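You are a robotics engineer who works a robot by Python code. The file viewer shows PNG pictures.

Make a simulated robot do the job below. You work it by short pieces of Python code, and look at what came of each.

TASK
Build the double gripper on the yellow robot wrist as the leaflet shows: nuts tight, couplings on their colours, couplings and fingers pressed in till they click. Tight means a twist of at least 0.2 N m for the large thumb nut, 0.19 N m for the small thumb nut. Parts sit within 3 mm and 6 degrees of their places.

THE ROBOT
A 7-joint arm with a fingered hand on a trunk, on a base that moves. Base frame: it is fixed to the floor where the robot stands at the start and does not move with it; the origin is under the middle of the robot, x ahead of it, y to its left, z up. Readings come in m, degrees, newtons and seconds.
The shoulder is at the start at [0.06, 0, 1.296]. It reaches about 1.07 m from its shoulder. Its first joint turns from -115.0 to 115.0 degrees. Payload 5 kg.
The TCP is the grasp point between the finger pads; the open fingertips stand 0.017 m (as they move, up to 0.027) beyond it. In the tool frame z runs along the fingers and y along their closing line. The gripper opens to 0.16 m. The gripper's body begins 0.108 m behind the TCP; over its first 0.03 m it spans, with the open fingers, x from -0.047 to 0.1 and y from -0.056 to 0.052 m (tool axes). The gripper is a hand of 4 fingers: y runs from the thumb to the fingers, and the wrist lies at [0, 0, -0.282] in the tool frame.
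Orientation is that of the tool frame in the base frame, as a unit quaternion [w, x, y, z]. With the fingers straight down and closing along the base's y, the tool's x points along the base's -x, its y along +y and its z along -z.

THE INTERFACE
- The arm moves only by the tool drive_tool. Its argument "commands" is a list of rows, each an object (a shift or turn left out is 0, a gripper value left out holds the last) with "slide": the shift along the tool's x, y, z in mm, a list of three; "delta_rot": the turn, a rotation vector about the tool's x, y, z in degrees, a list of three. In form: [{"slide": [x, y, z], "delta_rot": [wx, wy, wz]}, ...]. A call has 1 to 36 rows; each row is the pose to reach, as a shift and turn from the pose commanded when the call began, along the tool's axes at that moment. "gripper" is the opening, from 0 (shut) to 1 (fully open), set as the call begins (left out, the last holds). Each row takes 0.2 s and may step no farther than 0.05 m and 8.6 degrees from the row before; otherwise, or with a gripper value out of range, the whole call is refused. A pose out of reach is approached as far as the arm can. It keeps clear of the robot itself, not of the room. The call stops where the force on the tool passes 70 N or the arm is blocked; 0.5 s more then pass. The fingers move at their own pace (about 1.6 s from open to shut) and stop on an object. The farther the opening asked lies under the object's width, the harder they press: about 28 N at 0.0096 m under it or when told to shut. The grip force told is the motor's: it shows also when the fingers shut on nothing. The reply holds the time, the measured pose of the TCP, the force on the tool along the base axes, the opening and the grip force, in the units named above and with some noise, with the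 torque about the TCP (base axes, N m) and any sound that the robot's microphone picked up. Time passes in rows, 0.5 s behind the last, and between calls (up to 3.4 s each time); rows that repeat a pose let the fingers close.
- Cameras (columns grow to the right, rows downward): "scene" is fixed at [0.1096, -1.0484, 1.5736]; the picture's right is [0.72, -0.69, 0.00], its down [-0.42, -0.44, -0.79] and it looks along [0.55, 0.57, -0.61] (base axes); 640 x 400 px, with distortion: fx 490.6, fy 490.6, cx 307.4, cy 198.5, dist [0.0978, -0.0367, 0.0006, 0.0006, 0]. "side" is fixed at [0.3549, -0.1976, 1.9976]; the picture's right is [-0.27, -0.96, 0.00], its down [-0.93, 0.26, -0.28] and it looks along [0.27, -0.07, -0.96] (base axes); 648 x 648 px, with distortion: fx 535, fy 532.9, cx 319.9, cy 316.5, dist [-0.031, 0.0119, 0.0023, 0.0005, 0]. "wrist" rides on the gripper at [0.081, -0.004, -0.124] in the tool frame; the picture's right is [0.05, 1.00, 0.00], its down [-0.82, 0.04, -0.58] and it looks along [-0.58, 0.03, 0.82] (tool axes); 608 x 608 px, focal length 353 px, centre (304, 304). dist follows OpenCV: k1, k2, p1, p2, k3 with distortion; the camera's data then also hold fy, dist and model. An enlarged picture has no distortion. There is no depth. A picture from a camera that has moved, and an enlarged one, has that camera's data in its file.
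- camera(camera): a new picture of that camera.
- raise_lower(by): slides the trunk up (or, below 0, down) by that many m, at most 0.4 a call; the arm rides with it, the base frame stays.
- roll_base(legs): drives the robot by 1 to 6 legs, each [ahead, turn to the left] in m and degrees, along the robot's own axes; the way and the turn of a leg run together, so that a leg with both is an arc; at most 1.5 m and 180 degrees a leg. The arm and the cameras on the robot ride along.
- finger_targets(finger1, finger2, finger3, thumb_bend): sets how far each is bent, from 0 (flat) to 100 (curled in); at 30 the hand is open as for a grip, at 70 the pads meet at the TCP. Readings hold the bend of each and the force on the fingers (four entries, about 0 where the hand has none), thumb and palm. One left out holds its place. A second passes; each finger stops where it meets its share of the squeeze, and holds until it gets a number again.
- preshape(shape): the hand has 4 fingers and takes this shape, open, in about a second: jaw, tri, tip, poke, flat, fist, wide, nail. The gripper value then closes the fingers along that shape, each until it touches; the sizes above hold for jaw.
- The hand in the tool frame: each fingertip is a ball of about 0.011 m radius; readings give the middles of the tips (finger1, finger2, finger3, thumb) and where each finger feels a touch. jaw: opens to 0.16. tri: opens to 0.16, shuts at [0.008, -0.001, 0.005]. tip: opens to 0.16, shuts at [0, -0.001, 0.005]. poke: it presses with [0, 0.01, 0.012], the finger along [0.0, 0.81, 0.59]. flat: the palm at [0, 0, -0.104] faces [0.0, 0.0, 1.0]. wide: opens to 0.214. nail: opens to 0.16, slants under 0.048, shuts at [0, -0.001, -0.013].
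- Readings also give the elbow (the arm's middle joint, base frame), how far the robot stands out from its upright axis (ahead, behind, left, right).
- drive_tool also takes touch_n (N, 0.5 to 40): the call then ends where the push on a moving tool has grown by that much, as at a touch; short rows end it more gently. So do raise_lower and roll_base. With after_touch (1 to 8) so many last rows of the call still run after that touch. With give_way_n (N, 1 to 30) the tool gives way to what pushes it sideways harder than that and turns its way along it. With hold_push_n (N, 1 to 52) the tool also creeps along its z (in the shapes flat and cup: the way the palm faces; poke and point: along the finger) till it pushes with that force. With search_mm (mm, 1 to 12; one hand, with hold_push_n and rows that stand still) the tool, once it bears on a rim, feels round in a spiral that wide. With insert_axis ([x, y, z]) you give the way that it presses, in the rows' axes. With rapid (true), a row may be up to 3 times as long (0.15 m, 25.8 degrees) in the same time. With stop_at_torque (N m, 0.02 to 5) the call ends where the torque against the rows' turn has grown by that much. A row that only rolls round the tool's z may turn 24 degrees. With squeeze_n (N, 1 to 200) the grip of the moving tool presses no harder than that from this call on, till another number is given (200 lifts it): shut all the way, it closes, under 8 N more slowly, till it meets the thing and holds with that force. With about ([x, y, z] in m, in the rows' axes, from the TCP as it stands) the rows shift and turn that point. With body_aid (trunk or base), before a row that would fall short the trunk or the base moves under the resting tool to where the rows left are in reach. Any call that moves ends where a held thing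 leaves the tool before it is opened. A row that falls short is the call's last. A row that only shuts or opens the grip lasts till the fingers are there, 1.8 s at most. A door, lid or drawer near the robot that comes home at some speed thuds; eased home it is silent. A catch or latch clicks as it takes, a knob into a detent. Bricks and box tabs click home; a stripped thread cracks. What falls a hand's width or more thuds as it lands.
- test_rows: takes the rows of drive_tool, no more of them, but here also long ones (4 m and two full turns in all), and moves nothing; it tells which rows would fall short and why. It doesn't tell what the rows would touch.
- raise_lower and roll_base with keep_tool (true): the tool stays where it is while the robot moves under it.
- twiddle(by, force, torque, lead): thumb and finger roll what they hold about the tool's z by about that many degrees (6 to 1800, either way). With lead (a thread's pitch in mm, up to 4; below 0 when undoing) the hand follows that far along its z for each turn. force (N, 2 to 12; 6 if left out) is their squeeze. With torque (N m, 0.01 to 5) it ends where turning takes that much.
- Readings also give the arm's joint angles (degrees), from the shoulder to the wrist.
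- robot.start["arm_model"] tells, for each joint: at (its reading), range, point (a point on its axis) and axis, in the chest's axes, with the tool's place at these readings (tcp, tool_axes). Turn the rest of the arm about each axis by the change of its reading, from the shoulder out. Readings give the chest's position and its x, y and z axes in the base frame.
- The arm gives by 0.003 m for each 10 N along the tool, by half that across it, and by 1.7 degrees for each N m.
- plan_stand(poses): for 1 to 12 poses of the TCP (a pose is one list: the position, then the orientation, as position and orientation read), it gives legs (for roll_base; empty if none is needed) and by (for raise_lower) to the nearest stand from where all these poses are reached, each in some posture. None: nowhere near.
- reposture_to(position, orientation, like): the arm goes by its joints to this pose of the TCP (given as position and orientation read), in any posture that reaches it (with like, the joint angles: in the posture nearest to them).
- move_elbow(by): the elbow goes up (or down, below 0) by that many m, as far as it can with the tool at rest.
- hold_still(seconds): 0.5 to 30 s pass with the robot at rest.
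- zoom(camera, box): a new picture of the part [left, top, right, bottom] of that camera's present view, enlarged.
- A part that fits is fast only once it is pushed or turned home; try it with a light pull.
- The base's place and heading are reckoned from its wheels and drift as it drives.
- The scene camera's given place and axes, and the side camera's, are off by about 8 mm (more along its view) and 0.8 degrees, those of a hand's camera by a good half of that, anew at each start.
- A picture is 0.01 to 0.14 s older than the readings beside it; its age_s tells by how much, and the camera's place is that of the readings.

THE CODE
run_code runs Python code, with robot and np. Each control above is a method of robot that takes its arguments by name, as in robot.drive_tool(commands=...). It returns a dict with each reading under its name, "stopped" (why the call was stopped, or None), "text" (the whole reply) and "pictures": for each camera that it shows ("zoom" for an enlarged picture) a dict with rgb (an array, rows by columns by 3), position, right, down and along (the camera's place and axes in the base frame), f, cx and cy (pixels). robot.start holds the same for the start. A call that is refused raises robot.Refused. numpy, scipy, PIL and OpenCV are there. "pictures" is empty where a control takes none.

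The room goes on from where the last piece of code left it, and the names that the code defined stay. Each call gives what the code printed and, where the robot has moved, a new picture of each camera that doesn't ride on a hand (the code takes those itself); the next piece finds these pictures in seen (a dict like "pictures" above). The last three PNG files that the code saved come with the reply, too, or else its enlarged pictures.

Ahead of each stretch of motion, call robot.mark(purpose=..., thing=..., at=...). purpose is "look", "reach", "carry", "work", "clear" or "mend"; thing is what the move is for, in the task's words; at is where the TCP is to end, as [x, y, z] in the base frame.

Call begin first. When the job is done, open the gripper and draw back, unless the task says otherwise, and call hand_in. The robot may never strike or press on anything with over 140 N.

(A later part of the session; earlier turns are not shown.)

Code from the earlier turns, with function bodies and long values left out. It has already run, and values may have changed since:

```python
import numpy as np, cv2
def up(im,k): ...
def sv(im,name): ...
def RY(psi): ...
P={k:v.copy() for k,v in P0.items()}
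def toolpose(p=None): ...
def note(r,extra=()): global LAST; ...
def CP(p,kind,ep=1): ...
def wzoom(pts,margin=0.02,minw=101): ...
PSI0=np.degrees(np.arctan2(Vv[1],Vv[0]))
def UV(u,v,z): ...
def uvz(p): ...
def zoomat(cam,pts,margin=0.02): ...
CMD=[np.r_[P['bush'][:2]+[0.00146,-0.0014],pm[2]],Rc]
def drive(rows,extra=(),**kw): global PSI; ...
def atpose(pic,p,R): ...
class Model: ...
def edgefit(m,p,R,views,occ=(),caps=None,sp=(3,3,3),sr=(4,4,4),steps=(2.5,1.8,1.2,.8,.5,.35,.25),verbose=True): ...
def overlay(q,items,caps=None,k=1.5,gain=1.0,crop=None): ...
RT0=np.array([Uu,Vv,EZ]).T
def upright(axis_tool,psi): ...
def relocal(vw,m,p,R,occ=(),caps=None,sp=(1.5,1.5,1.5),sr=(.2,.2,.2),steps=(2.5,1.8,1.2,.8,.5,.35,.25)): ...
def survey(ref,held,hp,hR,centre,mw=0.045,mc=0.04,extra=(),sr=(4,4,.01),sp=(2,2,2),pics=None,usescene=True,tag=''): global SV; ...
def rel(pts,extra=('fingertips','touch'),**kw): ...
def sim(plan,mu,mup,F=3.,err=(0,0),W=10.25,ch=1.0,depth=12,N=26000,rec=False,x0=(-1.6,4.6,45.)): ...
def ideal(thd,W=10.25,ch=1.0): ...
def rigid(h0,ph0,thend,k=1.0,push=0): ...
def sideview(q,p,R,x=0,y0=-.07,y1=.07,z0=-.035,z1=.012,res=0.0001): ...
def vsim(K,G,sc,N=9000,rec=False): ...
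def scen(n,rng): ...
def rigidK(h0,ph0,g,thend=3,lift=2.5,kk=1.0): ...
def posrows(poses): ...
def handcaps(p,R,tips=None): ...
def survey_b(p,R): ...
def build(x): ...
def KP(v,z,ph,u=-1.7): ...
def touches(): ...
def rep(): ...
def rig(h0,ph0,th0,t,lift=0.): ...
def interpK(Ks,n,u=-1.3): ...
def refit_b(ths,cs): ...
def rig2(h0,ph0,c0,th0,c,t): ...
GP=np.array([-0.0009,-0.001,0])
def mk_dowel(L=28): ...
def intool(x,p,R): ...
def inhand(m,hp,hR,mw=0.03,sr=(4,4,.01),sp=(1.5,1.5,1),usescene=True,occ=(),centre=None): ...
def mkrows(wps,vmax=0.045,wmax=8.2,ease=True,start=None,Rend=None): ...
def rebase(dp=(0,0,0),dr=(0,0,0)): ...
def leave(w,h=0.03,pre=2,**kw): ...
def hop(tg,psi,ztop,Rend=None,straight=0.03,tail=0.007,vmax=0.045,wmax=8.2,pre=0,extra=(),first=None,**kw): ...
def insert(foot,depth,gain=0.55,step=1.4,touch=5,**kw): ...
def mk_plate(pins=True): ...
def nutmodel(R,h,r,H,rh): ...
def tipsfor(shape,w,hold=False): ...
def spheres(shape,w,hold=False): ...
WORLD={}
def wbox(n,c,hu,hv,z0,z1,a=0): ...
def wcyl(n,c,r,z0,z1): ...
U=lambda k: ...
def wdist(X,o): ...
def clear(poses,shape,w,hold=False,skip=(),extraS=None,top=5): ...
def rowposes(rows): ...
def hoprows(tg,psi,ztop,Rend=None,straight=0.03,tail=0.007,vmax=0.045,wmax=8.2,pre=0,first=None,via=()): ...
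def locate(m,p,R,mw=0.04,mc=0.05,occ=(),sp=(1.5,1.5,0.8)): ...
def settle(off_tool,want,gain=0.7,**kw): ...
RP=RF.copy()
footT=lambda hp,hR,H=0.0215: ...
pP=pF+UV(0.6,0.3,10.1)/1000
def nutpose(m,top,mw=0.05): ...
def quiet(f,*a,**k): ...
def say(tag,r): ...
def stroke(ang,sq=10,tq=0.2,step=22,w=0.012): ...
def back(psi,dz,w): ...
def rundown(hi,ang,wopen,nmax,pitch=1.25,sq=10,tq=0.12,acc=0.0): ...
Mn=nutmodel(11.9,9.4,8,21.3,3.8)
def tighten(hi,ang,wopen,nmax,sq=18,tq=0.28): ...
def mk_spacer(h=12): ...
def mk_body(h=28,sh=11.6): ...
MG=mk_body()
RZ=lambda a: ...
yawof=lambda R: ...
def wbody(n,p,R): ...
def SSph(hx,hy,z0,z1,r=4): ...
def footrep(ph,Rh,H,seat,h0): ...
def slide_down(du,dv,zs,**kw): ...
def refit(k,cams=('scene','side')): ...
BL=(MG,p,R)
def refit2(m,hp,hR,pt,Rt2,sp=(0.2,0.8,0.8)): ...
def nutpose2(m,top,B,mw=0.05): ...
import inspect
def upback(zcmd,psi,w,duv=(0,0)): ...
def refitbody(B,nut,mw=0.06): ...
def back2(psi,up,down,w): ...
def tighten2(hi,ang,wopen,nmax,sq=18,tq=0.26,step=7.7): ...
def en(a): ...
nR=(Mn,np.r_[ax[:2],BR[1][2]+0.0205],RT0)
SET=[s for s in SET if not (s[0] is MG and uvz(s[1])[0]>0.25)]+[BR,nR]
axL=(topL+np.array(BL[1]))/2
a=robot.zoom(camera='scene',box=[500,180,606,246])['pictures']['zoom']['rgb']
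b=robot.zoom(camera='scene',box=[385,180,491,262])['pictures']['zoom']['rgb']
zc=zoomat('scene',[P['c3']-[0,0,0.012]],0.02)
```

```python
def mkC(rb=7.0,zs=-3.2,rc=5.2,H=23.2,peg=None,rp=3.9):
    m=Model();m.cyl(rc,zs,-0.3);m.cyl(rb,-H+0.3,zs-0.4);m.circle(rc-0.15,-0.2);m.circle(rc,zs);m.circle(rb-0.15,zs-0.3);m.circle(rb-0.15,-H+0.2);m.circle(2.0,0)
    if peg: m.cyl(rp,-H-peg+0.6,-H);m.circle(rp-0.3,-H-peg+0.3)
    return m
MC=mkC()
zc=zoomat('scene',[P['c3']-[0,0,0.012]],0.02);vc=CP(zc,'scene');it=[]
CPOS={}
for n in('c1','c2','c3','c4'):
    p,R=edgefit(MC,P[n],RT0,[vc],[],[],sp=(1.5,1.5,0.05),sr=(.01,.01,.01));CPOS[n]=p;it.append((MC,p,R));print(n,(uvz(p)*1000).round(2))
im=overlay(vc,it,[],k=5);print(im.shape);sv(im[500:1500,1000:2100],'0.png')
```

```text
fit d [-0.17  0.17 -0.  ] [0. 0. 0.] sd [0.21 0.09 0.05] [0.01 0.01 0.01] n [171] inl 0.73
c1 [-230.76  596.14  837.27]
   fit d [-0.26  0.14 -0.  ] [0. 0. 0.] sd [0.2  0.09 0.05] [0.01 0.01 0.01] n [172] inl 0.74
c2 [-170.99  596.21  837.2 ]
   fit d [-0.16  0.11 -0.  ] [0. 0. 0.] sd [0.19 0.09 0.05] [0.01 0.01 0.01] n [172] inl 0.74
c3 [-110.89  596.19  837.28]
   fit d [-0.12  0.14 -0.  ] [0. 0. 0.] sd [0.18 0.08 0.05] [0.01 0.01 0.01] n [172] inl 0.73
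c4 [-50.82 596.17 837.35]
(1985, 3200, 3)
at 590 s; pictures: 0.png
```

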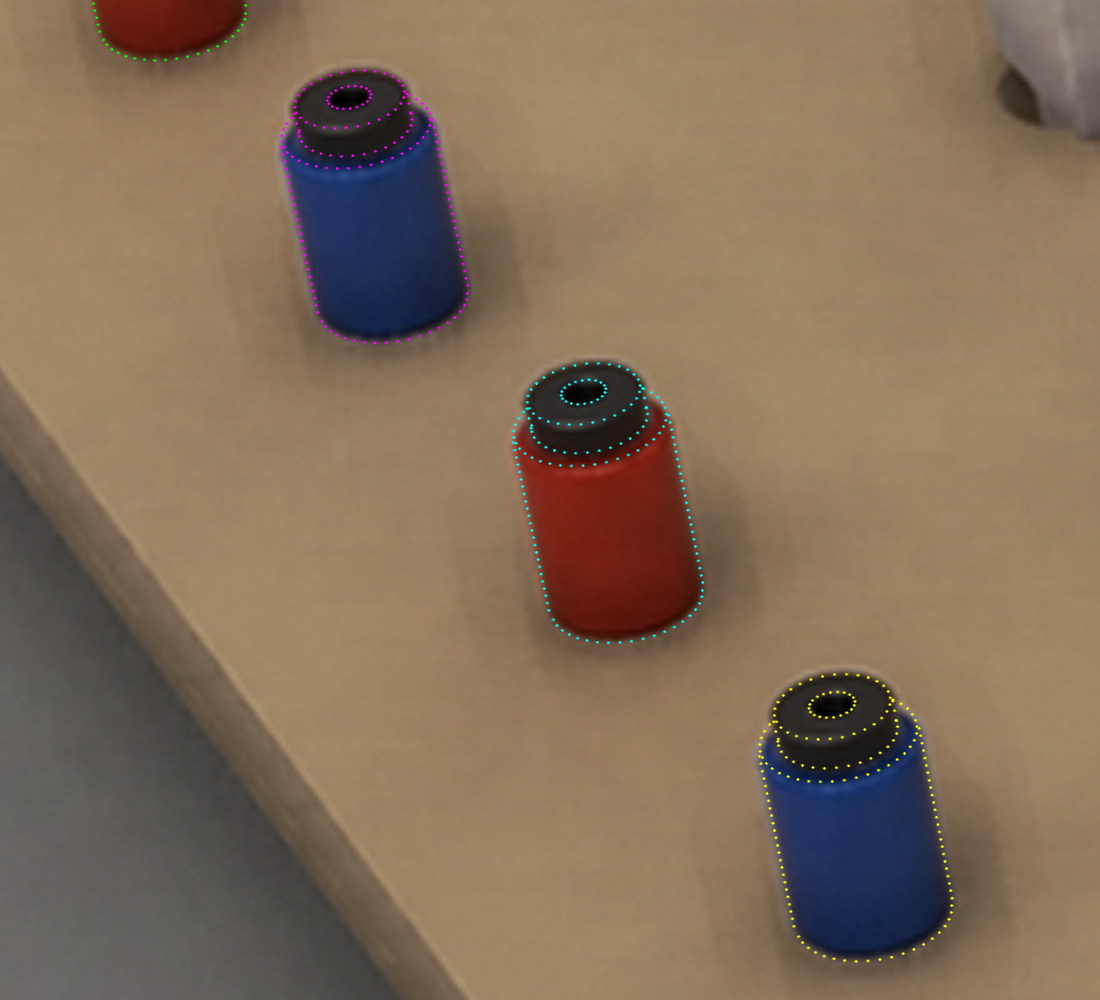

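```python
MC=mkC(7.0,-4.1,5.2,23.0)
BL=refitbody(BL,(Mn,np.r_[axL[:2],0.9701],RT0))
nL=(Mn,np.r_[axL[:2],BL[1][2]+0.0206],RT0)
SET=[s for s in SET if not (s[0] is MG and uvz(s[1])[0]<0.15)]+[BL,nL]
wcyl('nL',uvz(nL[1])*1000,12,949,970.3);wcyl('nR',uvz(nR[1])*1000,12,949,970.3);wbody('bL',BL[1],BL[2])
HOLE={k:pP+RP@np.array([u,v,0])/1000+UV(0.2,0.3,0)/1000 for k,(u,v) in dict(LN=(-66,-17),LF=(-66,17),RN=(66,-17),RF=(66,17)).items()}
for k,h in HOLE.items(): print(k,(uvz(h)*1000).round(1))
def addc(k):
    c=uvz(HOLE[k])*1000;wcyl('C'+k,c,7,910,c[2]+19);wcyl('C'+k+'t',c,5.2,910,c[2]+23)
def delc(k): WORLD.pop('C'+k,None);WORLD.pop('C'+k+'t',None)
for k in HOLE:
    o=k[0]+('F' if k[1]=='N' else 'N')
    for withn in (0,1):
        if withn: addc(o)
        out=[]
        for ps in range(60,421,10):
            Rg=RY(PSI0+ps);pos=HOLE[k]+[0,0,0.0215]-Rg@GP
            c1=clear([(pos,Rg)],'tip',0.012,hold=True,skip=('plate',),top=1)[0];c2=clear([(pos,Rg)],'tip',0.018,hold=True,skip=('plate',),top=1)[0]
            c=min(c1,c2,key=lambda x:x[1][0])
            if c[1][0]>-0.5: out.append('%d:%.1f/%.1f(%s,%s)'%(ps,c1[1][0],c2[1][0],c[0],c[1][1]))
        print(k,'with neighbour' if withn else 'alone',' '.join(out));delc(o)
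```

```text
fit d [-0.12  0.95  0.17] [-0.03 -0.03 -0.78] sd [0.23 0.1  0.15] [0.11 0.17 0.16] n [457] inl 0.84
body moved [-0.12  0.95  0.17] yaw -0.17 -> -0.95 tilt [-0.34  0.05]
LN [133.9 639.7 910.2]
LF [133.9 673.7 910.2]
RN [265.9 639.6 910.2]
RF [265.9 673.6 910.2]
LN alone 70:0.5/-0.1(nutL,th0) 80:4.0/3.9(nutL,th0) 90:7.5/7.7(nutL,th0) 100:4.9/4.3(bL,th1) 260:4.3/4.5(bL,th1) 270:9.3/9.8(bL,th1) 280:4.3/3.8(bL,f21)
LN with neighbour 
LF alone 80:6.8/6.4(bL,f21) 90:9.5/9.9(bL,th1) 100:4.6/4.7(bL,th1) 260:3.5/3.0(bL,th1) 270:7.3/7.4(nutL,th0) 280:4.1/3.8(nutL,th0) 290:0.7/-0.1(nutL,th0)
LF with neighbour 
RN alone 80:1.7/1.1(bR,th1) 90:6.7/6.6(bR,th1) 100:5.8/5.5(nutR,th0) 110:1.6/1.7(bR,f21) 260:4.6/4.1(bR,f21) 270:10.0/10.3(bR,th1) 280:5.1/5.3(bR,th1) 290:0.1/-0.2(bR,th1)
RN with neighbour 
RF alone 80:1.2/1.4(bR,th1) 90:6.2/6.8(bR,th1) 100:3.9/3.5(bR,f21) 250:1.4/1.2(nutR,th0) 260:5.4/5.3(nutR,th0) 270:9.0/9.1(nutR,th0) 280:4.0/3.6(bR,th1)
RF with neighbour
at 590 s; pictures: 1.png
```

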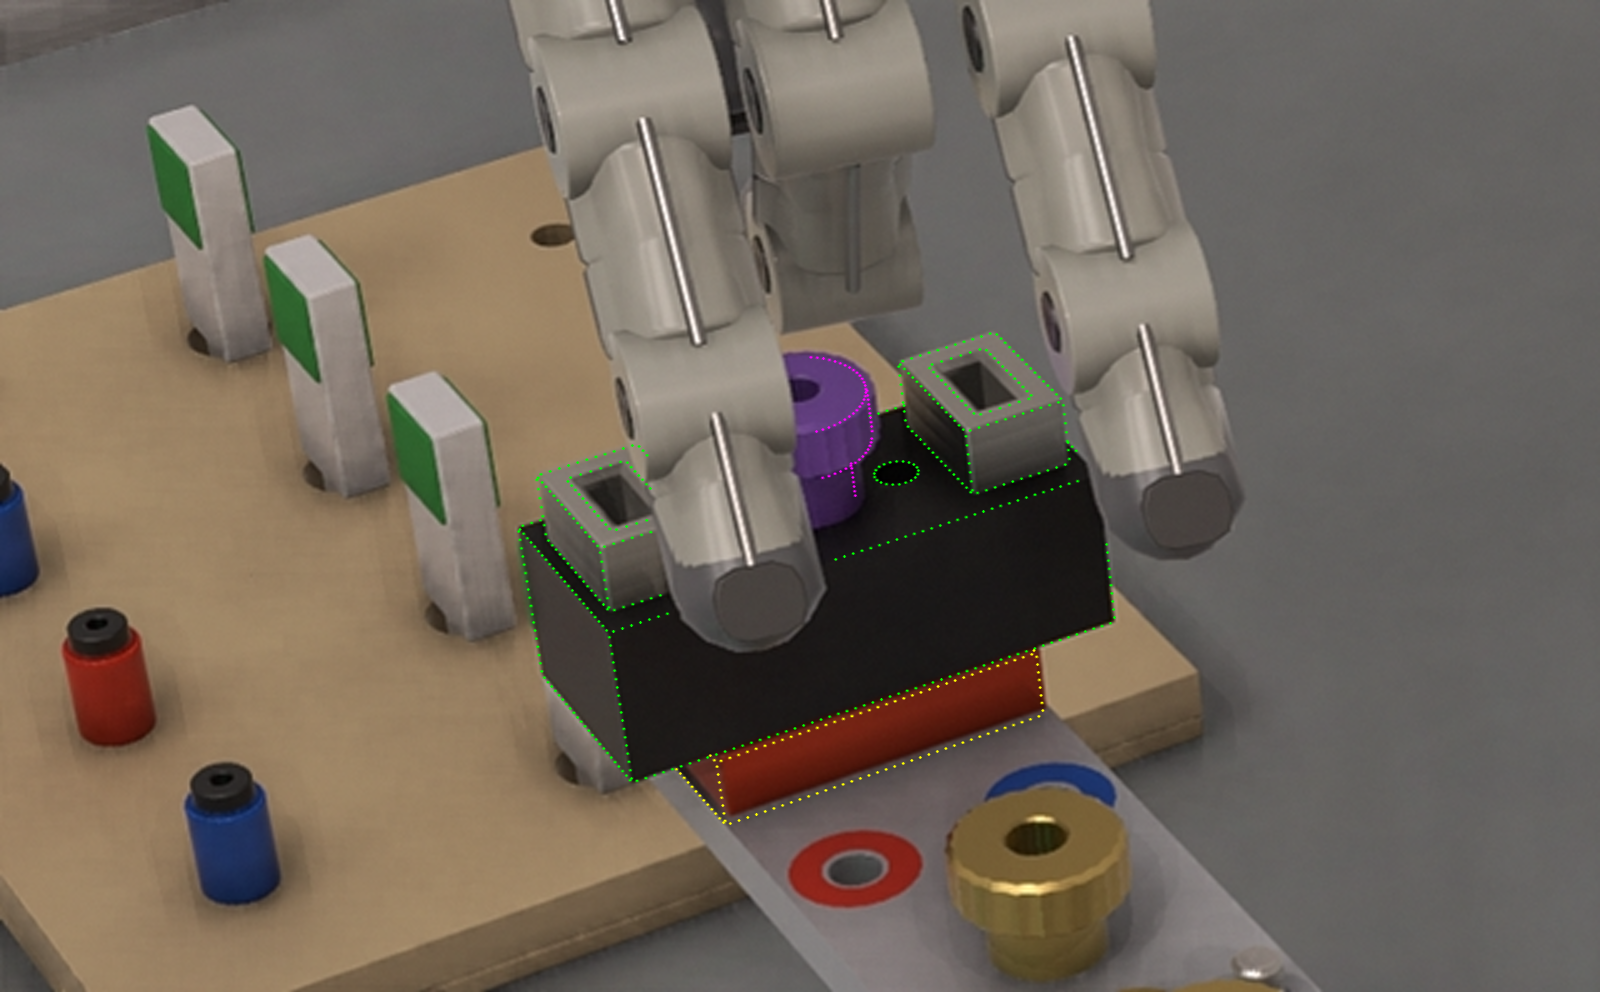

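```python
for a,b,r_ in handcaps(np.zeros(3),np.eye(3),tipsfor('tip',0.014,True)): print((np.array(a)*1000).round(1),(np.array(b)*1000).round(1),r_)
for n in('c4','c3'):
    out=[]
    for ps in range(180,361,10):
        Rg=RY(PSI0+ps);pos=CPOS[n]+[0,0,-0.0015]-Rg@GP
        c1=clear([(pos,Rg)],'tip',0.014,hold=True,skip=(n,'board'),top=1)[0];c2=clear([(pos,Rg)],'tip',0.030,hold=False,skip=(n,'board'),top=1)[0]
        c=min(c1,c2,key=lambda x:x[1][0]);out.append('%d:%.1f/%.1f(%s,%s)'%(ps,c1[1][0],c2[1][0],c[0],c[1][1]))
    print(n,' '.join(out))
print(WORLD['f4'],WORLD['c4'])
```

```text
[29.  95.   4.7] [ 30.  91. -21.] 0.0115
[ 30.  91. -21.] [ 30.   79.9 -58. ] 0.0125
[ 30.   79.9 -58. ] [  30.   40. -105.] 0.014
[-1.  17.5  7.2] [  0.   35.5 -11.5] 0.0115
[  0.   35.5 -11.5] [  0.   52.5 -51. ] 0.0125
[  0.   52.5 -51. ] [   0.   40. -105.] 0.014
[-31.   95.    4.7] [-30.  91. -21.] 0.0115
[-30.  91. -21.] [-30.   79.9 -58. ] 0.0125
[-30.   79.9 -58. ] [ -30.   40. -105.] 0.014
[ -1.  -19.5   5.2] [  0.  -30.5 -16.5] 0.0138
[  0.  -30.5 -16.5] [  0.  -55.7 -52. ] 0.0155
[  0.  -55.7 -52. ] [   0.  -40. -115.] 0.018
[   0.  -25. -145.] [   0.   25. -145.] 0.046
c4 180:12.3/6.1(c3,th1) 190:12.8/6.8(c3,th1) 200:14.7/9.6(c3,th1) 210:15.3/9.5(plate,f31) 220:15.3/13.8(plate,f31) 230:14.5/15.3(f4,f11) 240:8.1/11.1(f4,f11) 250:8.5/3.8(f4,f21) 260:6.7/0.5(f4,f21) 270:6.2/-0.2(f4,f21) 280:-2.9/0.8(f3,f11) 290:-11.0/5.6(f3,f11) 300:-9.2/8.6(f3,f11) 310:6.5/-4.5(f2,f10) 320:-6.2/-4.1(f3,f31) 330:-14.8/8.3(f3,f31) 340:-4.8/-8.0(f2,f30) 350:5.3/-1.1(c2,f10) 360:6.8/0.6(c3,f21)
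c3 180:7.0/0.8(c4,f21) 190:8.5/2.9(c4,f21) 200:-7.6/7.9(f4,f11) 210:-13.2/7.4(f4,f11) 220:-4.5/13.5(f4,f11) 230:3.4/14.6(f4,f31) 240:-11.9/7.0(f4,f31) 250:-11.0/3.6(f4,f31) 260:-1.0/0.5(f4,f31) 270:6.2/-0.1(f3,f21) 280:-3.0/0.8(f2,f11) 290:-11.1/5.9(f2,f11) 300:-9.1/8.7(f2,f11) 310:6.6/-5.1(f1,f10) 320:-6.2/-4.5(f2,f31) 330:-14.8/8.4(f2,f31) 340:-4.7/-8.7(f1,f30) 350:5.1/-1.2(c1,f10) 360:6.7/0.5(c2,f21)
('b', array([-50.2492, 664.6684]), 10, 5, 814, 864.6, np.float64(0.0)) ('c', array([-50.6934, 596.0363]), 7, 7, 814, 837.3, 0)
at 590 s; pictures: none, as the robot has not moved
```

```python
psi=PSI0+232;Rg=RY(psi);n='c4'
tg=CPOS[n]+[0,0,-0.0012]-Rg@GP;hov=tg+[0,0,0.007]
robot.mark(purpose='reach',thing='blue coupling',at=[float(x) for x in tg])
rows=hoprows(hov,psi,1.004,Rend=Rg)
ps_=rowposes(rows)
print(len(rows),clear(ps_[:22],'tip',0.16),clear(ps_,'tip',0.028))
print(robot.test_rows(commands=rows)['text'][:60])
```

```text
17 [('nL', (5.2, 'f20', 19)), ('endstud-1', (14.9, 'f20', 19)), ('bLsF', (18.4, 'f20', 20)), ('bL', (23.3, 'f20', 21)), ('bLsN', (25.9, 'f20', 19))] [('c4', (4.7, 'th0', 51)), ('nL', (7.5, 'f30', 25)), ('plate', (9.0, 'f30', 33)), ('board', (9.4, 'nail3', 51)), ('bL', (10.1, 'f30', 29))]
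every row is in reach
fingertips at the last pose, as now be
at 590 s; pictures: scene, side
```

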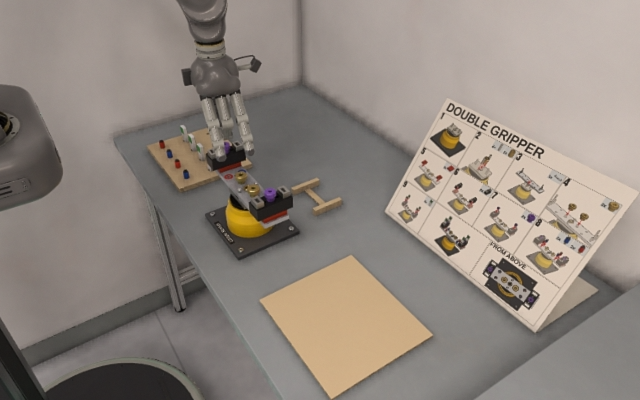

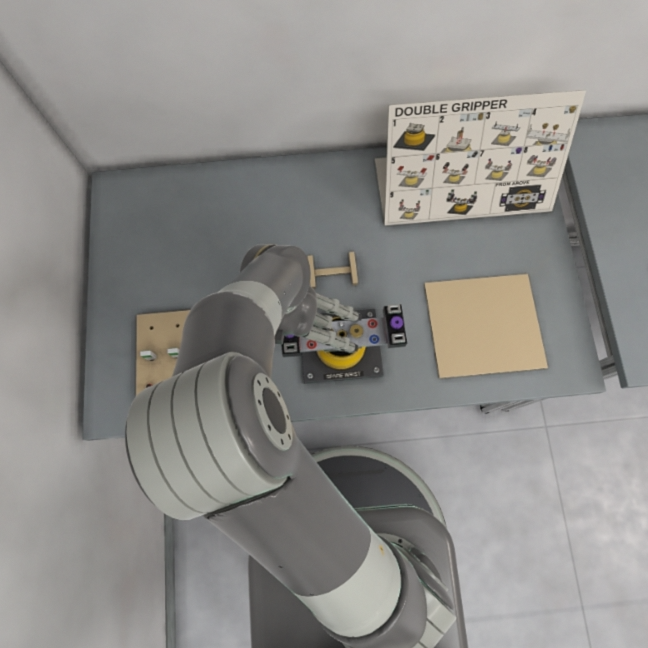

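```python
psi=PSI0+238;Rg=RY(psi)
tg=CPOS[n]+[0,0,-0.0012]-Rg@GP;hov=tg+[0,0,0.007]
rows=hoprows(hov,psi,1.022,Rend=Rg)
ps_=rowposes(rows)
c1,c2=clear(ps_[:22],'tip',0.16),clear(ps_,'tip',0.028);print(len(rows),c1,c2)
if min(c1[0][1][0],c2[1][1][0])>8:
    robot.mark(purpose='reach',thing='blue coupling',at=[float(x) for x in tg])
    note(robot.preshape(shape='tip'))
    r=drive(rows,('fingertips',),gripper=0.028/0.16)
    pt,Rt=locate(MC,CPOS[n],RT0,mw=0.035,mc=0.04)
```

```text
18 [('nL', (31.5, 'f20', 20)), ('endstud-1', (40.4, 'f20', 19)), ('bLsF', (41.4, 'f20', 21)), ('bLsN', (48.4, 'f20', 16)), ('bL', (51.0, 'f20', 21))] [('c4', (4.7, 'th0', 54)), ('board', (9.4, 'nail3', 54)), ('f4', (14.3, 'f21', 52)), ('plate', (17.7, 'f30', 36)), ('nL', (18.9, 'th0', 0))]
t 591.2 stop None pos [0.6301, -0.2107, 1.0042] F [1.1, 0.5, 0.2] T [0.0, 0.03, -0.01] w 0.159 gf 0.1 ff [0.1, 0.0, 0.0, 0.0, 0.1, 0.0]
t 595.1 stop None pos [0.5985, -0.0576, 0.8407] F [0.4, -0.6, -0.3] T [0.01, 0.0, 0.02] w 0.0286 gf 0.0 ff [0.1, 0.1, 0.0, 0.0, 0.0, 0.1]
   | fingertips: [[0.0303, 0.1256, -0.015], [0.0002, 0.0242, 0.006], [-0.0294, 0.126, -0.0153], [0.0008, -0.0262, 0.0039]]
   | joints allow a turn about the tool's z of: [180.0, -280.0]
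   rows 18 uvz [-51.58 598.14 842.68] meas-cmd uvz [-0.52  0.65 -0.47] rot [-0.31 -0.21 -0.32] psi-PSI0 237.68 j [-39.2, 52.9, -5.8, 114.4, 15.6, 15.9, 44.3]
   fit d [-0.53 -0.69  1.06] [ 0.02 -0.09  0.  ] sd [0.21 0.13 0.41] [0.15 0.16 0.2 ] n [167] inl 0.46
   part in tool [-2.21 -1.78  4.03] tool-cmd [-0.69  1.38 -1.79]
at 595 s; pictures: scene, side, 0.png, 1.png
```

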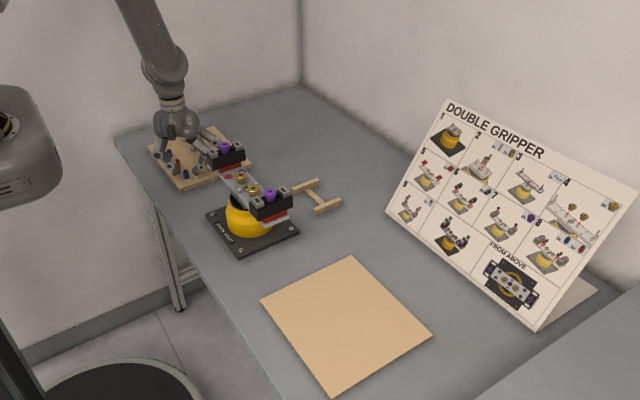

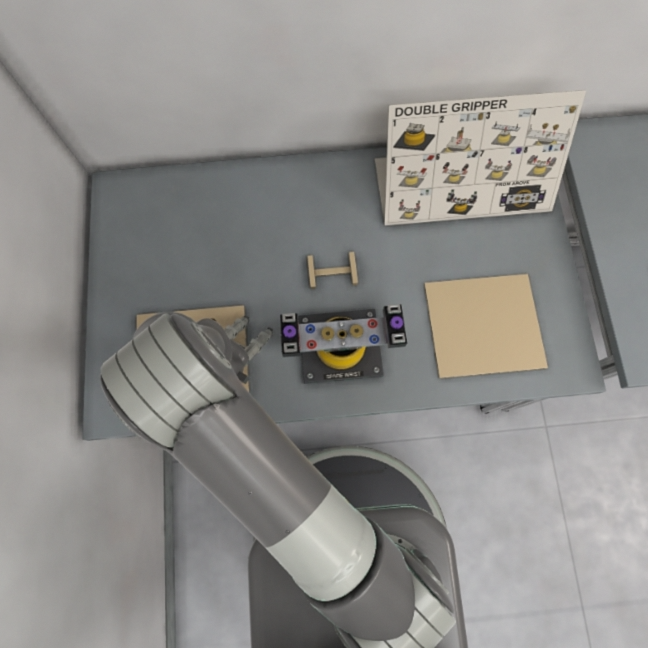

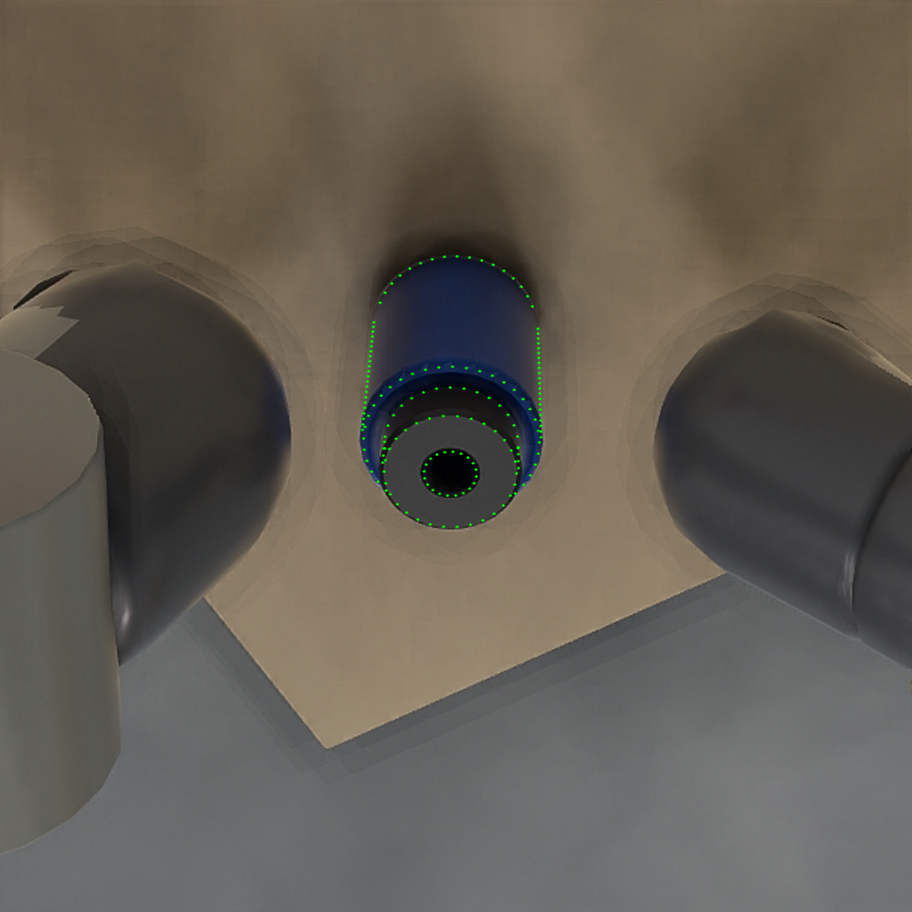

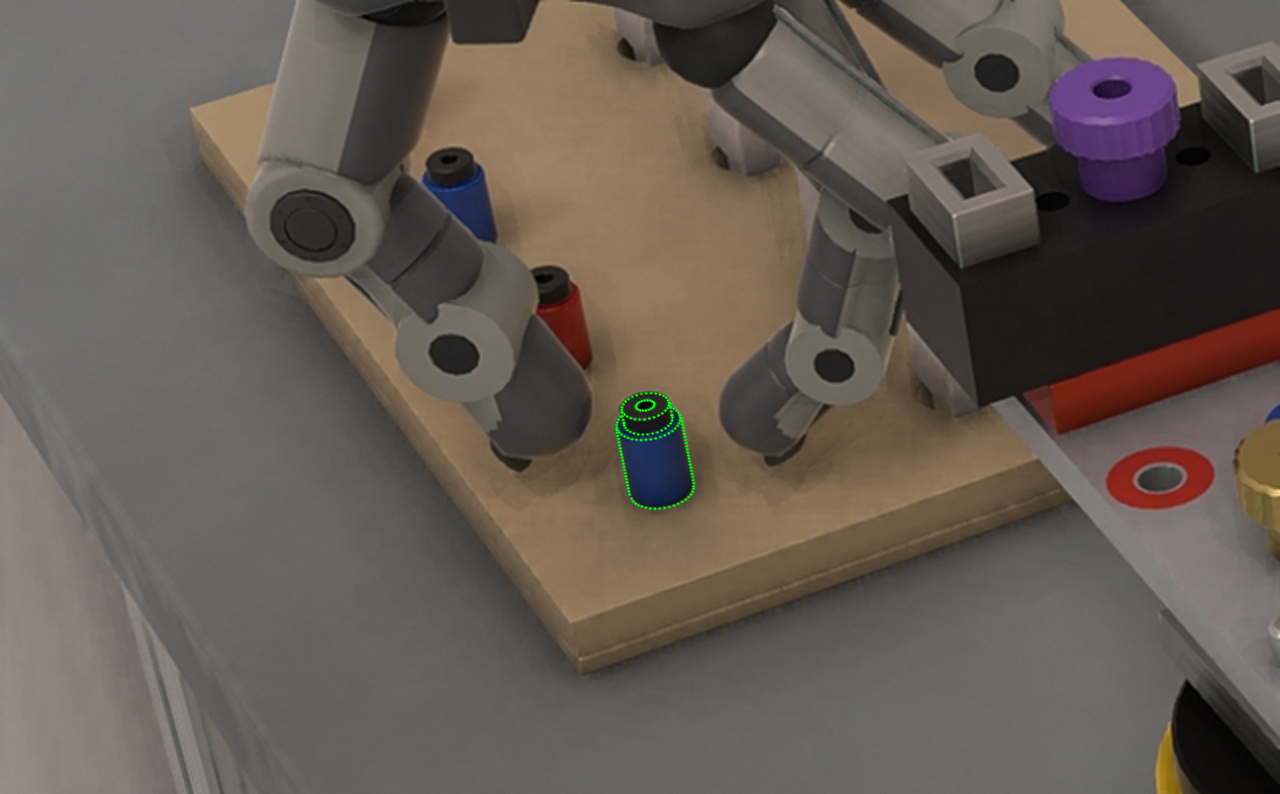

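```python
r=drive([dict(slide=[-1.1,-0.4,3.5]),dict(slide=[-1.7,-0.65,6.2])],('touch',))
def locate2(m,p,R,mw=0.03):
    """part in the tool frame, depth tied to the arm's height (commanded and read)"""
    pt=0.5*(CMD[0]+np.array(LAST['position'])+[0,0,0.0005]);z=wzoom([p],mw);Rt=toolpose(z)[1]
    vw=atpose(z,pt,Rt);caps=handcaps(pt,Rt)
    for sz in (0.05,1.0):
        vw2,f,D=quiet(relocal,vw,m,p,R,(),caps,sp=(1.5,1.5,sz));pt2=f(pt);Rt2=D@Rt
        print('   sz',sz,'part in tool',intool(p,pt2,Rt2),'tool-cmd',(uvz(pt2-CMD[0])*1000).round(2))
    sv(overlay(vw2,[(m,p,R)],caps),'0.png')
locate2(MC,CPOS[n],RT0)
zc=zoomat('scene',[CPOS[n]],0.03);sv(up(zc['rgb'],2),'1.png')
```

```text
t 595.8 stop None pos [0.5989, -0.0597, 0.8334] F [0.4, 0.6, 0.7] T [-0.02, 0.03, 0.02] w 0.0286 gf 0.1 ff [0.0, 0.0, 0.0, 0.0, 0.0, 0.0]
   | joints allow a turn about the tool's z of: [180.0, -280.0]
   rows 2 uvz [-51.74 598.39 835.25] meas-cmd uvz [-1.78  2.34 -1.7 ] rot [-0.19 -0.25 -0.38] psi-PSI0 237.62 j [-38.9, 53.9, -5.5, 114.1, 15.9, 15.1, 44.4]
   sz 0.05 part in tool [-1.86 -1.19 -1.92] tool-cmd [-1.79  2.12 -1.54]
   sz 1.0 part in tool [-0.62 -1.23 -4.12] tool-cmd [-0.71  1.49 -3.72]
at 596 s; pictures: scene, side, 0.png, 1.png
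```

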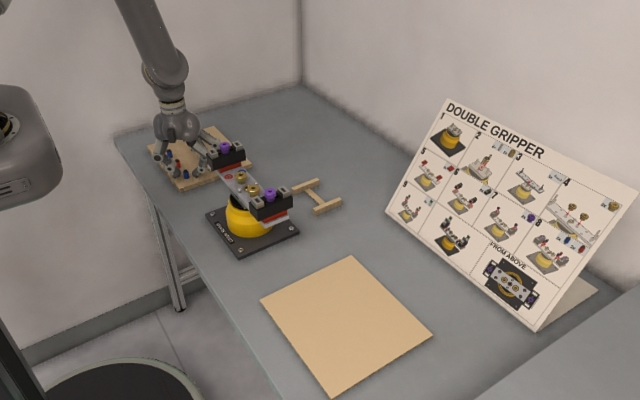

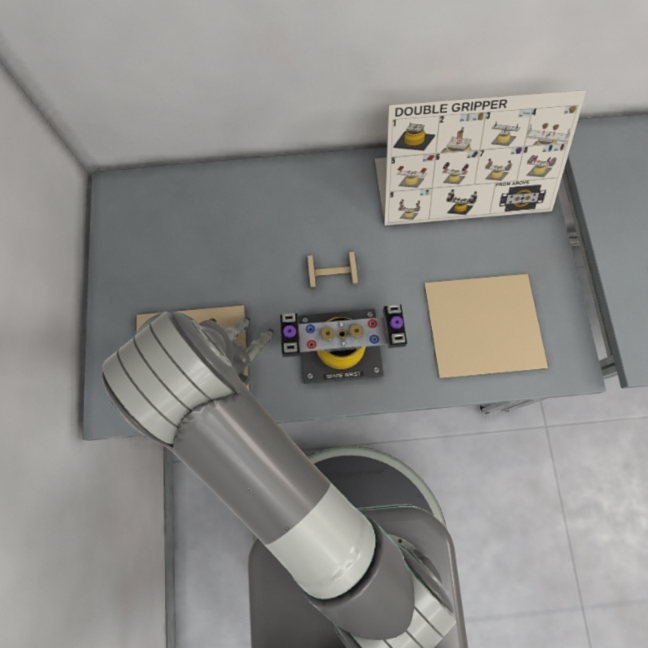

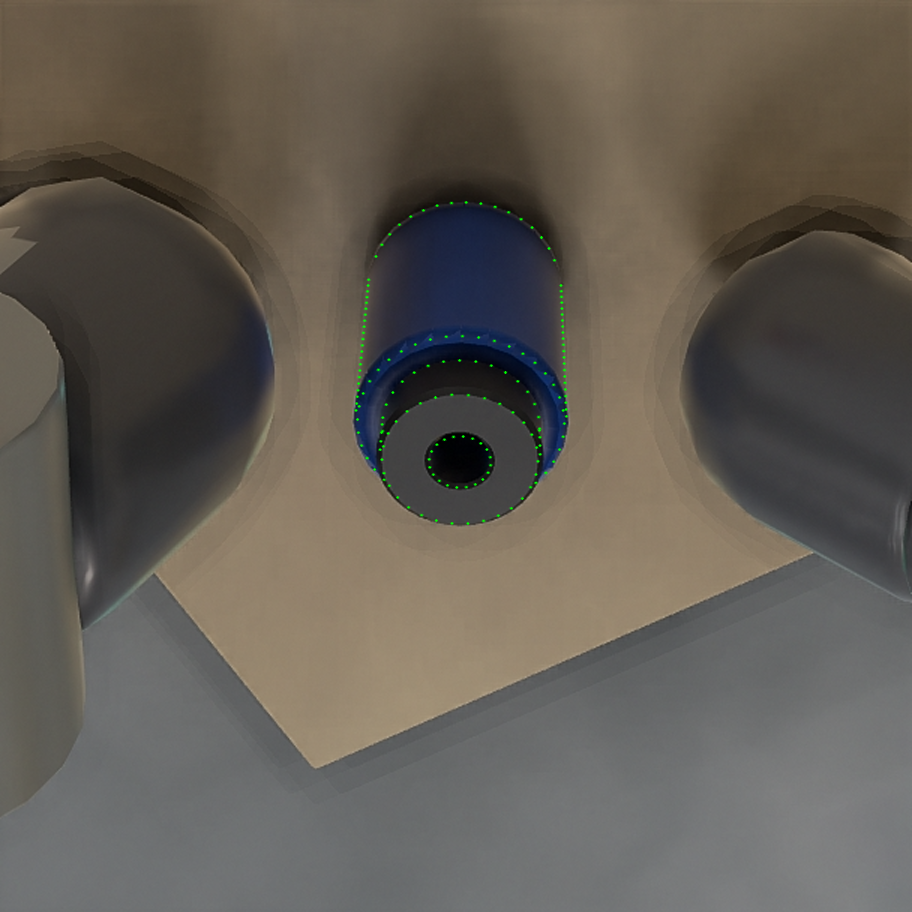

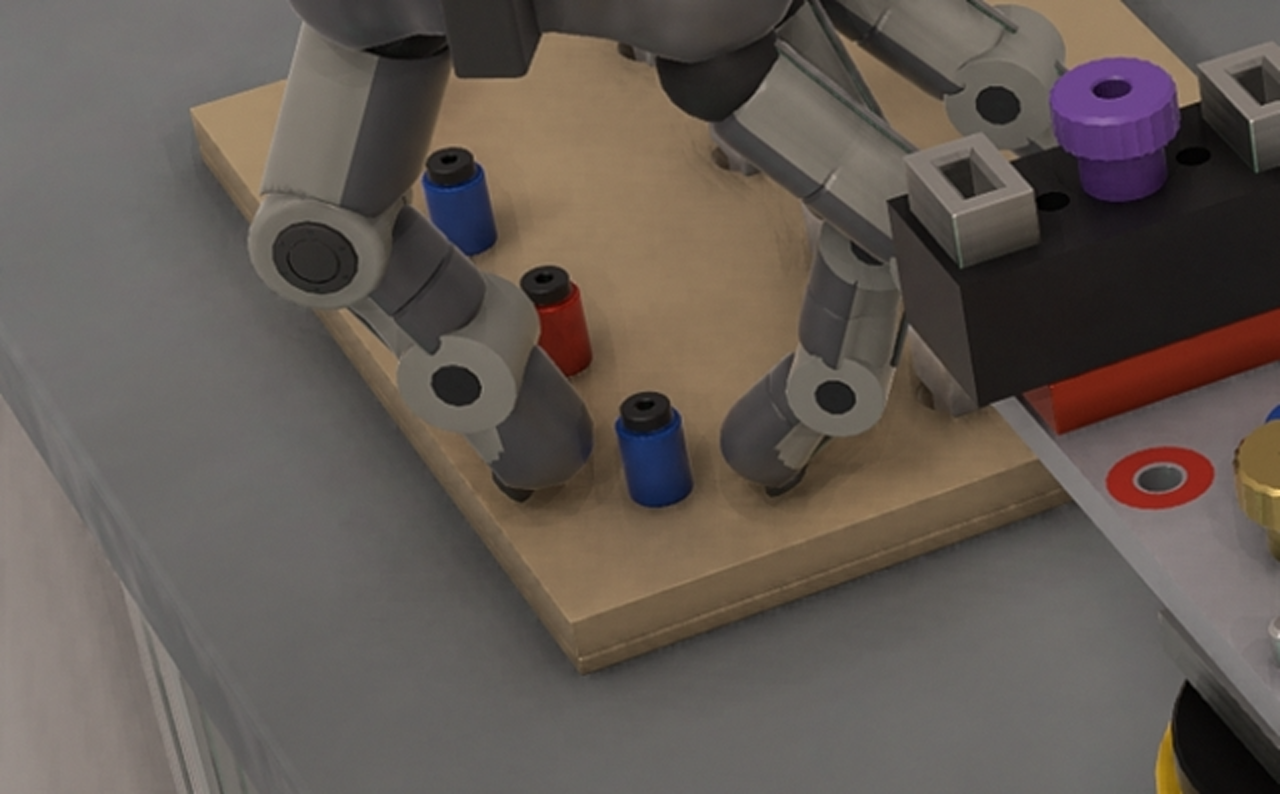

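```python
r=drive([dict(slide=[-0.6,-0.1,-1.0])],())
robot.mark(purpose='carry',thing='blue coupling',at=[float(x) for x in HOLE['LF']+[0,0,0.022]])
r=drive([dict(slide=[0,0,0])]+[dict(slide=[0,0,-z]) for z in (2,6,12,22,36)],('touch','fingertips'),gripper=0.0,squeeze_n=16)
hp,hR=inhand(MC,np.array([-0.0009,-0.001,-0.0015]),CMD[1].T@RT0,mw=0.035,centre=np.array([0,0,0.012]))
```

```text
t 596.2 stop None pos [0.5974, -0.0602, 0.8345] F [0.8, 0.2, -0.4] T [0.01, -0.01, 0.02] w 0.0286 gf 0.0 ff [0.1, 0.0, 0.1, 0.1, 0.0, 0.0]
   | joints allow a turn about the tool's z of: [180.0, -280.0]
   rows 1 uvz [-49.94 597.78 835.69] meas-cmd uvz [-0.44  2.14 -2.25] rot [-0.15 -0.23 -0.4 ] psi-PSI0 237.6 j [-38.9, 53.7, -5.4, 114.3, 15.9, 15.0, 44.4]
t 598.9 stop None pos [0.597, -0.0587, 0.8693] F [-0.1, 0.1, 0.5] T [-0.03, -0.02, 0.03] w 0.0125 gf 15.9 ff [0.0, 13.1, 0.1, 0.1, 13.1, 0.0]
   | fingertips: [[0.0301, 0.0942, 0.0036], [0.0004, 0.0135, 0.005], [-0.0295, 0.0943, 0.0046], [-0.0004, -0.0177, 0.0024]]
   | touch: [-, [0.0003, 0.006, 0.0051], -, [-0.0004, -0.0074, 0.0027]]
   | joints allow a turn about the tool's z of: [180.0, -280.0]
   rows 6 uvz [-51.64 596.84 870.98] meas-cmd uvz [-2.14  1.2  -2.97] rot [-0.2  -0.2  -0.24] psi-PSI0 237.76 j [-40.3, 48.8, -7.0, 116.5, 14.7, 18.4, 44.1]
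   fit d [-0.07  0.03  1.32] [-1.    0.93 -0.  ] sd [0.38 0.21 0.69] [0.32 0.36 0.01] n [81] inl 0.49
   fit d [ 0.39 -0.06 -0.95] [0. 0. 0.] sd [0.96 0.3  0.65] [0.01 0.01 0.01] n [97] inl 0.67
   fit d [ 0.11 -0.03  1.37] [ 0.21  0.67 -0.  ] sd [0.07 0.06 0.09] [0.27 0.3  0.01] n [84, 96] inl 0.56
   fit d [-0.14  0.02 -0.08] [0. 0. 0.] sd [0.96 0.3  0.66] [0.01 0.01 0.01] n [97] inl 0.69
   fit d [ 0.11 -0.02  1.37] [-0.02  0.05 -0.  ] sd [0.07 0.06 0.09] [0.27 0.3  0.01] n [84, 96] inl 0.57
   in tool [-1.03 -0.92 -2.87] axis in tool deg [-0.96  1.57] tilt uv [1.45 1.01]
at 599 s; pictures: scene, side, 0.png, 1.png
```

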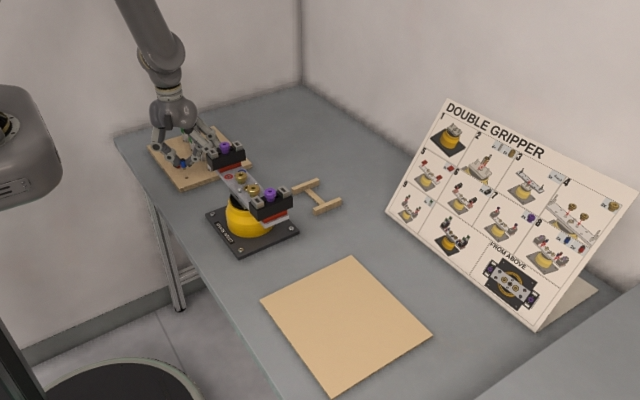

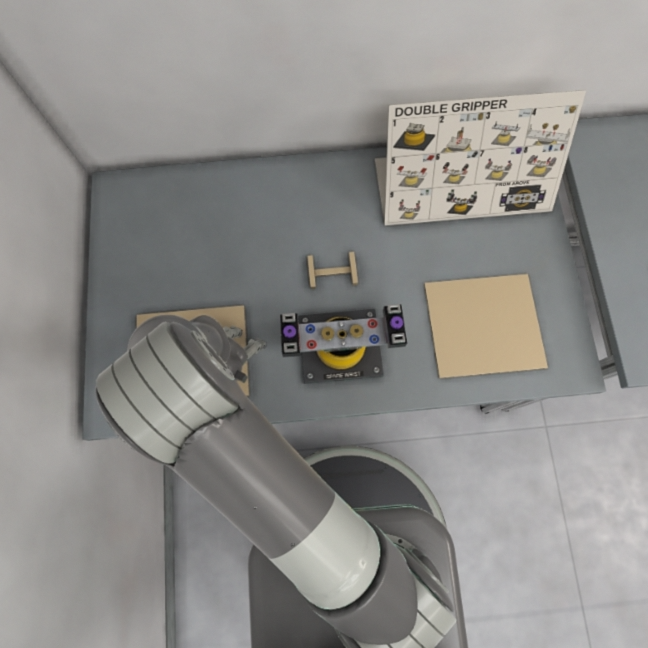

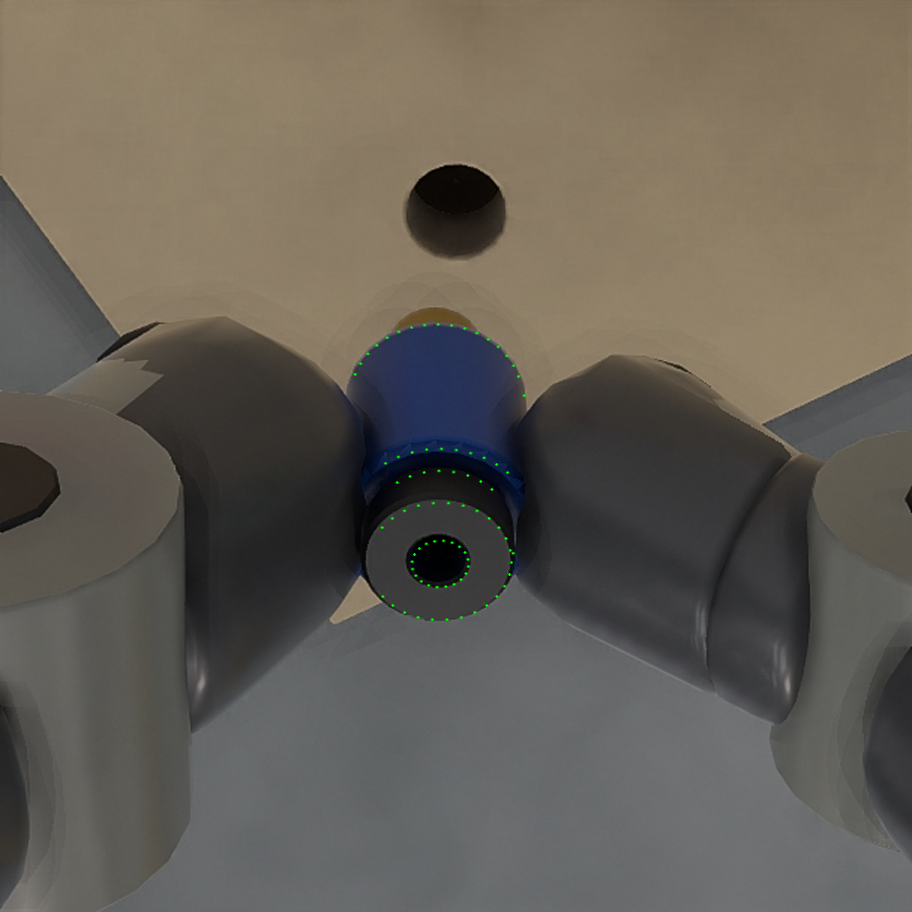

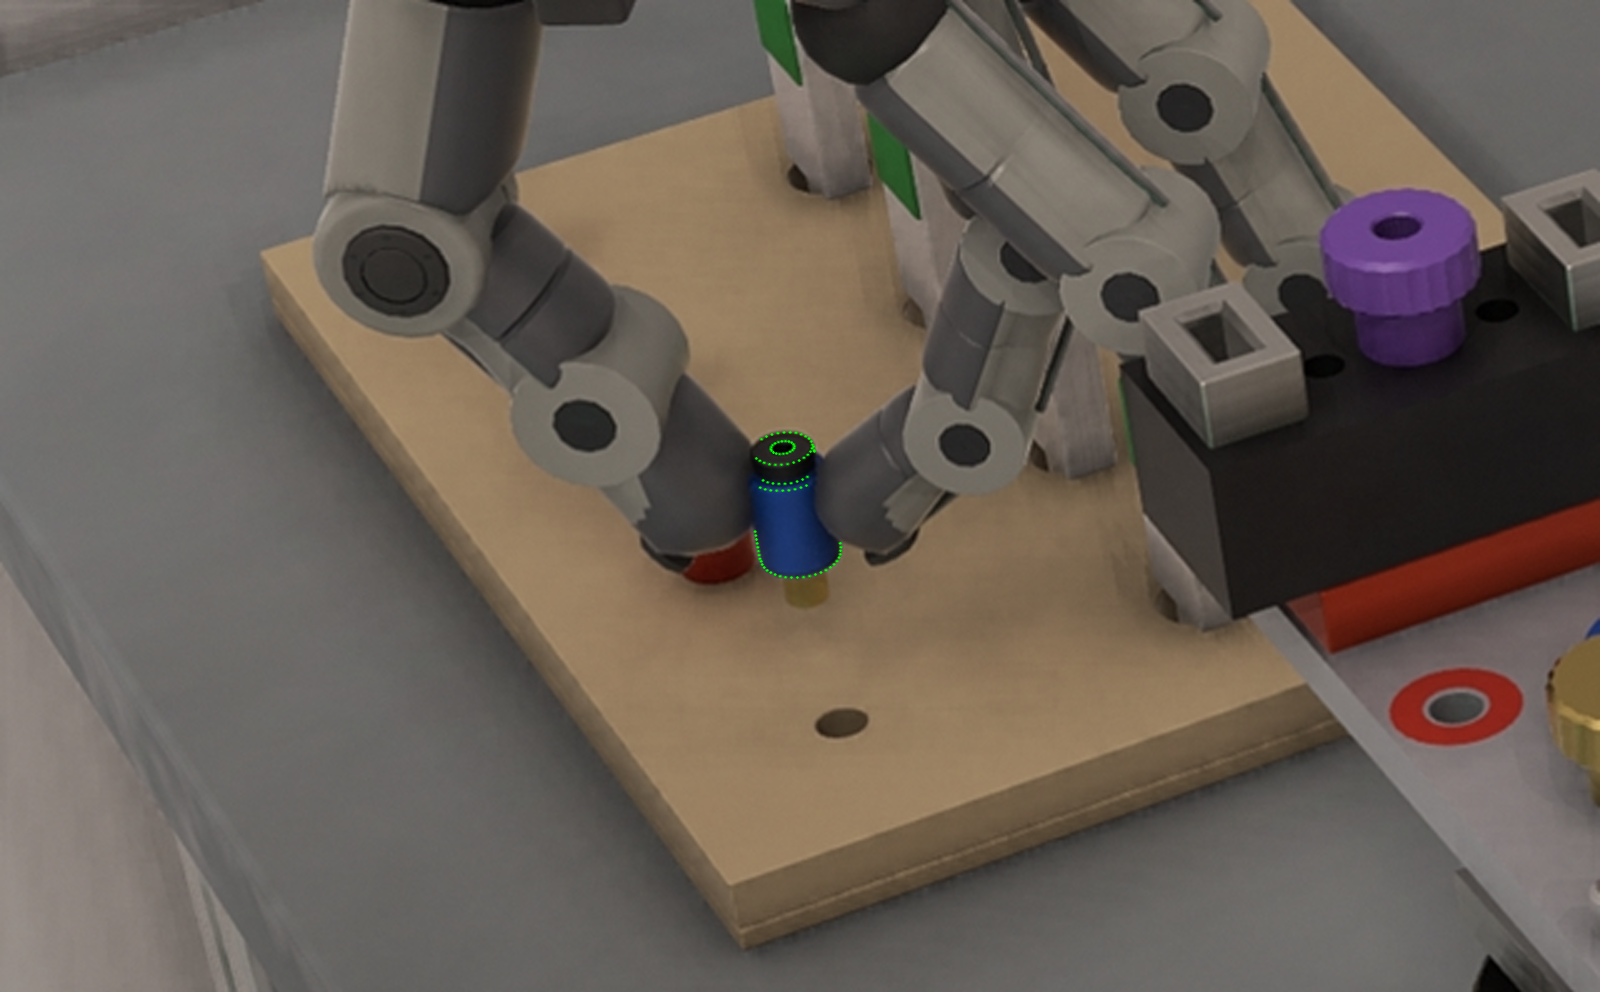

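```python
pt=0.5*(CMD[0]+np.array(LAST['position'])+[0,0,0.0005]);Rt=toolpose()[1]
c=pt+Rt@np.array([0,0,0.005]);zc=zoomat('scene',[c],0.03);vc=CP(zc,'scene')
print(type(vc),[k for k in vc] if isinstance(vc,dict) else dir(vc))
MCp=mkC(7.0,-4.1,5.3,23.0,peg=9,rp=3.8)
vc2,f,D=relocal(vc,MC,pt+Rt@hp,Rt@hR,(),handcaps(pt,Rt),sp=(1.5,1.5,1.5),sr=(.01,.01,.01))
im=overlay(vc2,[(MCp,pt+Rt@hp,Rt@hR)],handcaps(pt,Rt),k=5);h,w=im.shape[:2]
sv(im[h//2-550:h//2+450,w//2-750:w//2+750],'0.png');print(h,w)
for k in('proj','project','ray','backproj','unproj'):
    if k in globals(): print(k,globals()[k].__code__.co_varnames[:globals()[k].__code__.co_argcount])
```

```text
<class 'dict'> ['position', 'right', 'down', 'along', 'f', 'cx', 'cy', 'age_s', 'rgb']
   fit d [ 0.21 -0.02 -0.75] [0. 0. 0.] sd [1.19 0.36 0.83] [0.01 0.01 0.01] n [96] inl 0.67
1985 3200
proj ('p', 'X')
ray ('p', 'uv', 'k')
at 599 s; pictures: 0.png
```

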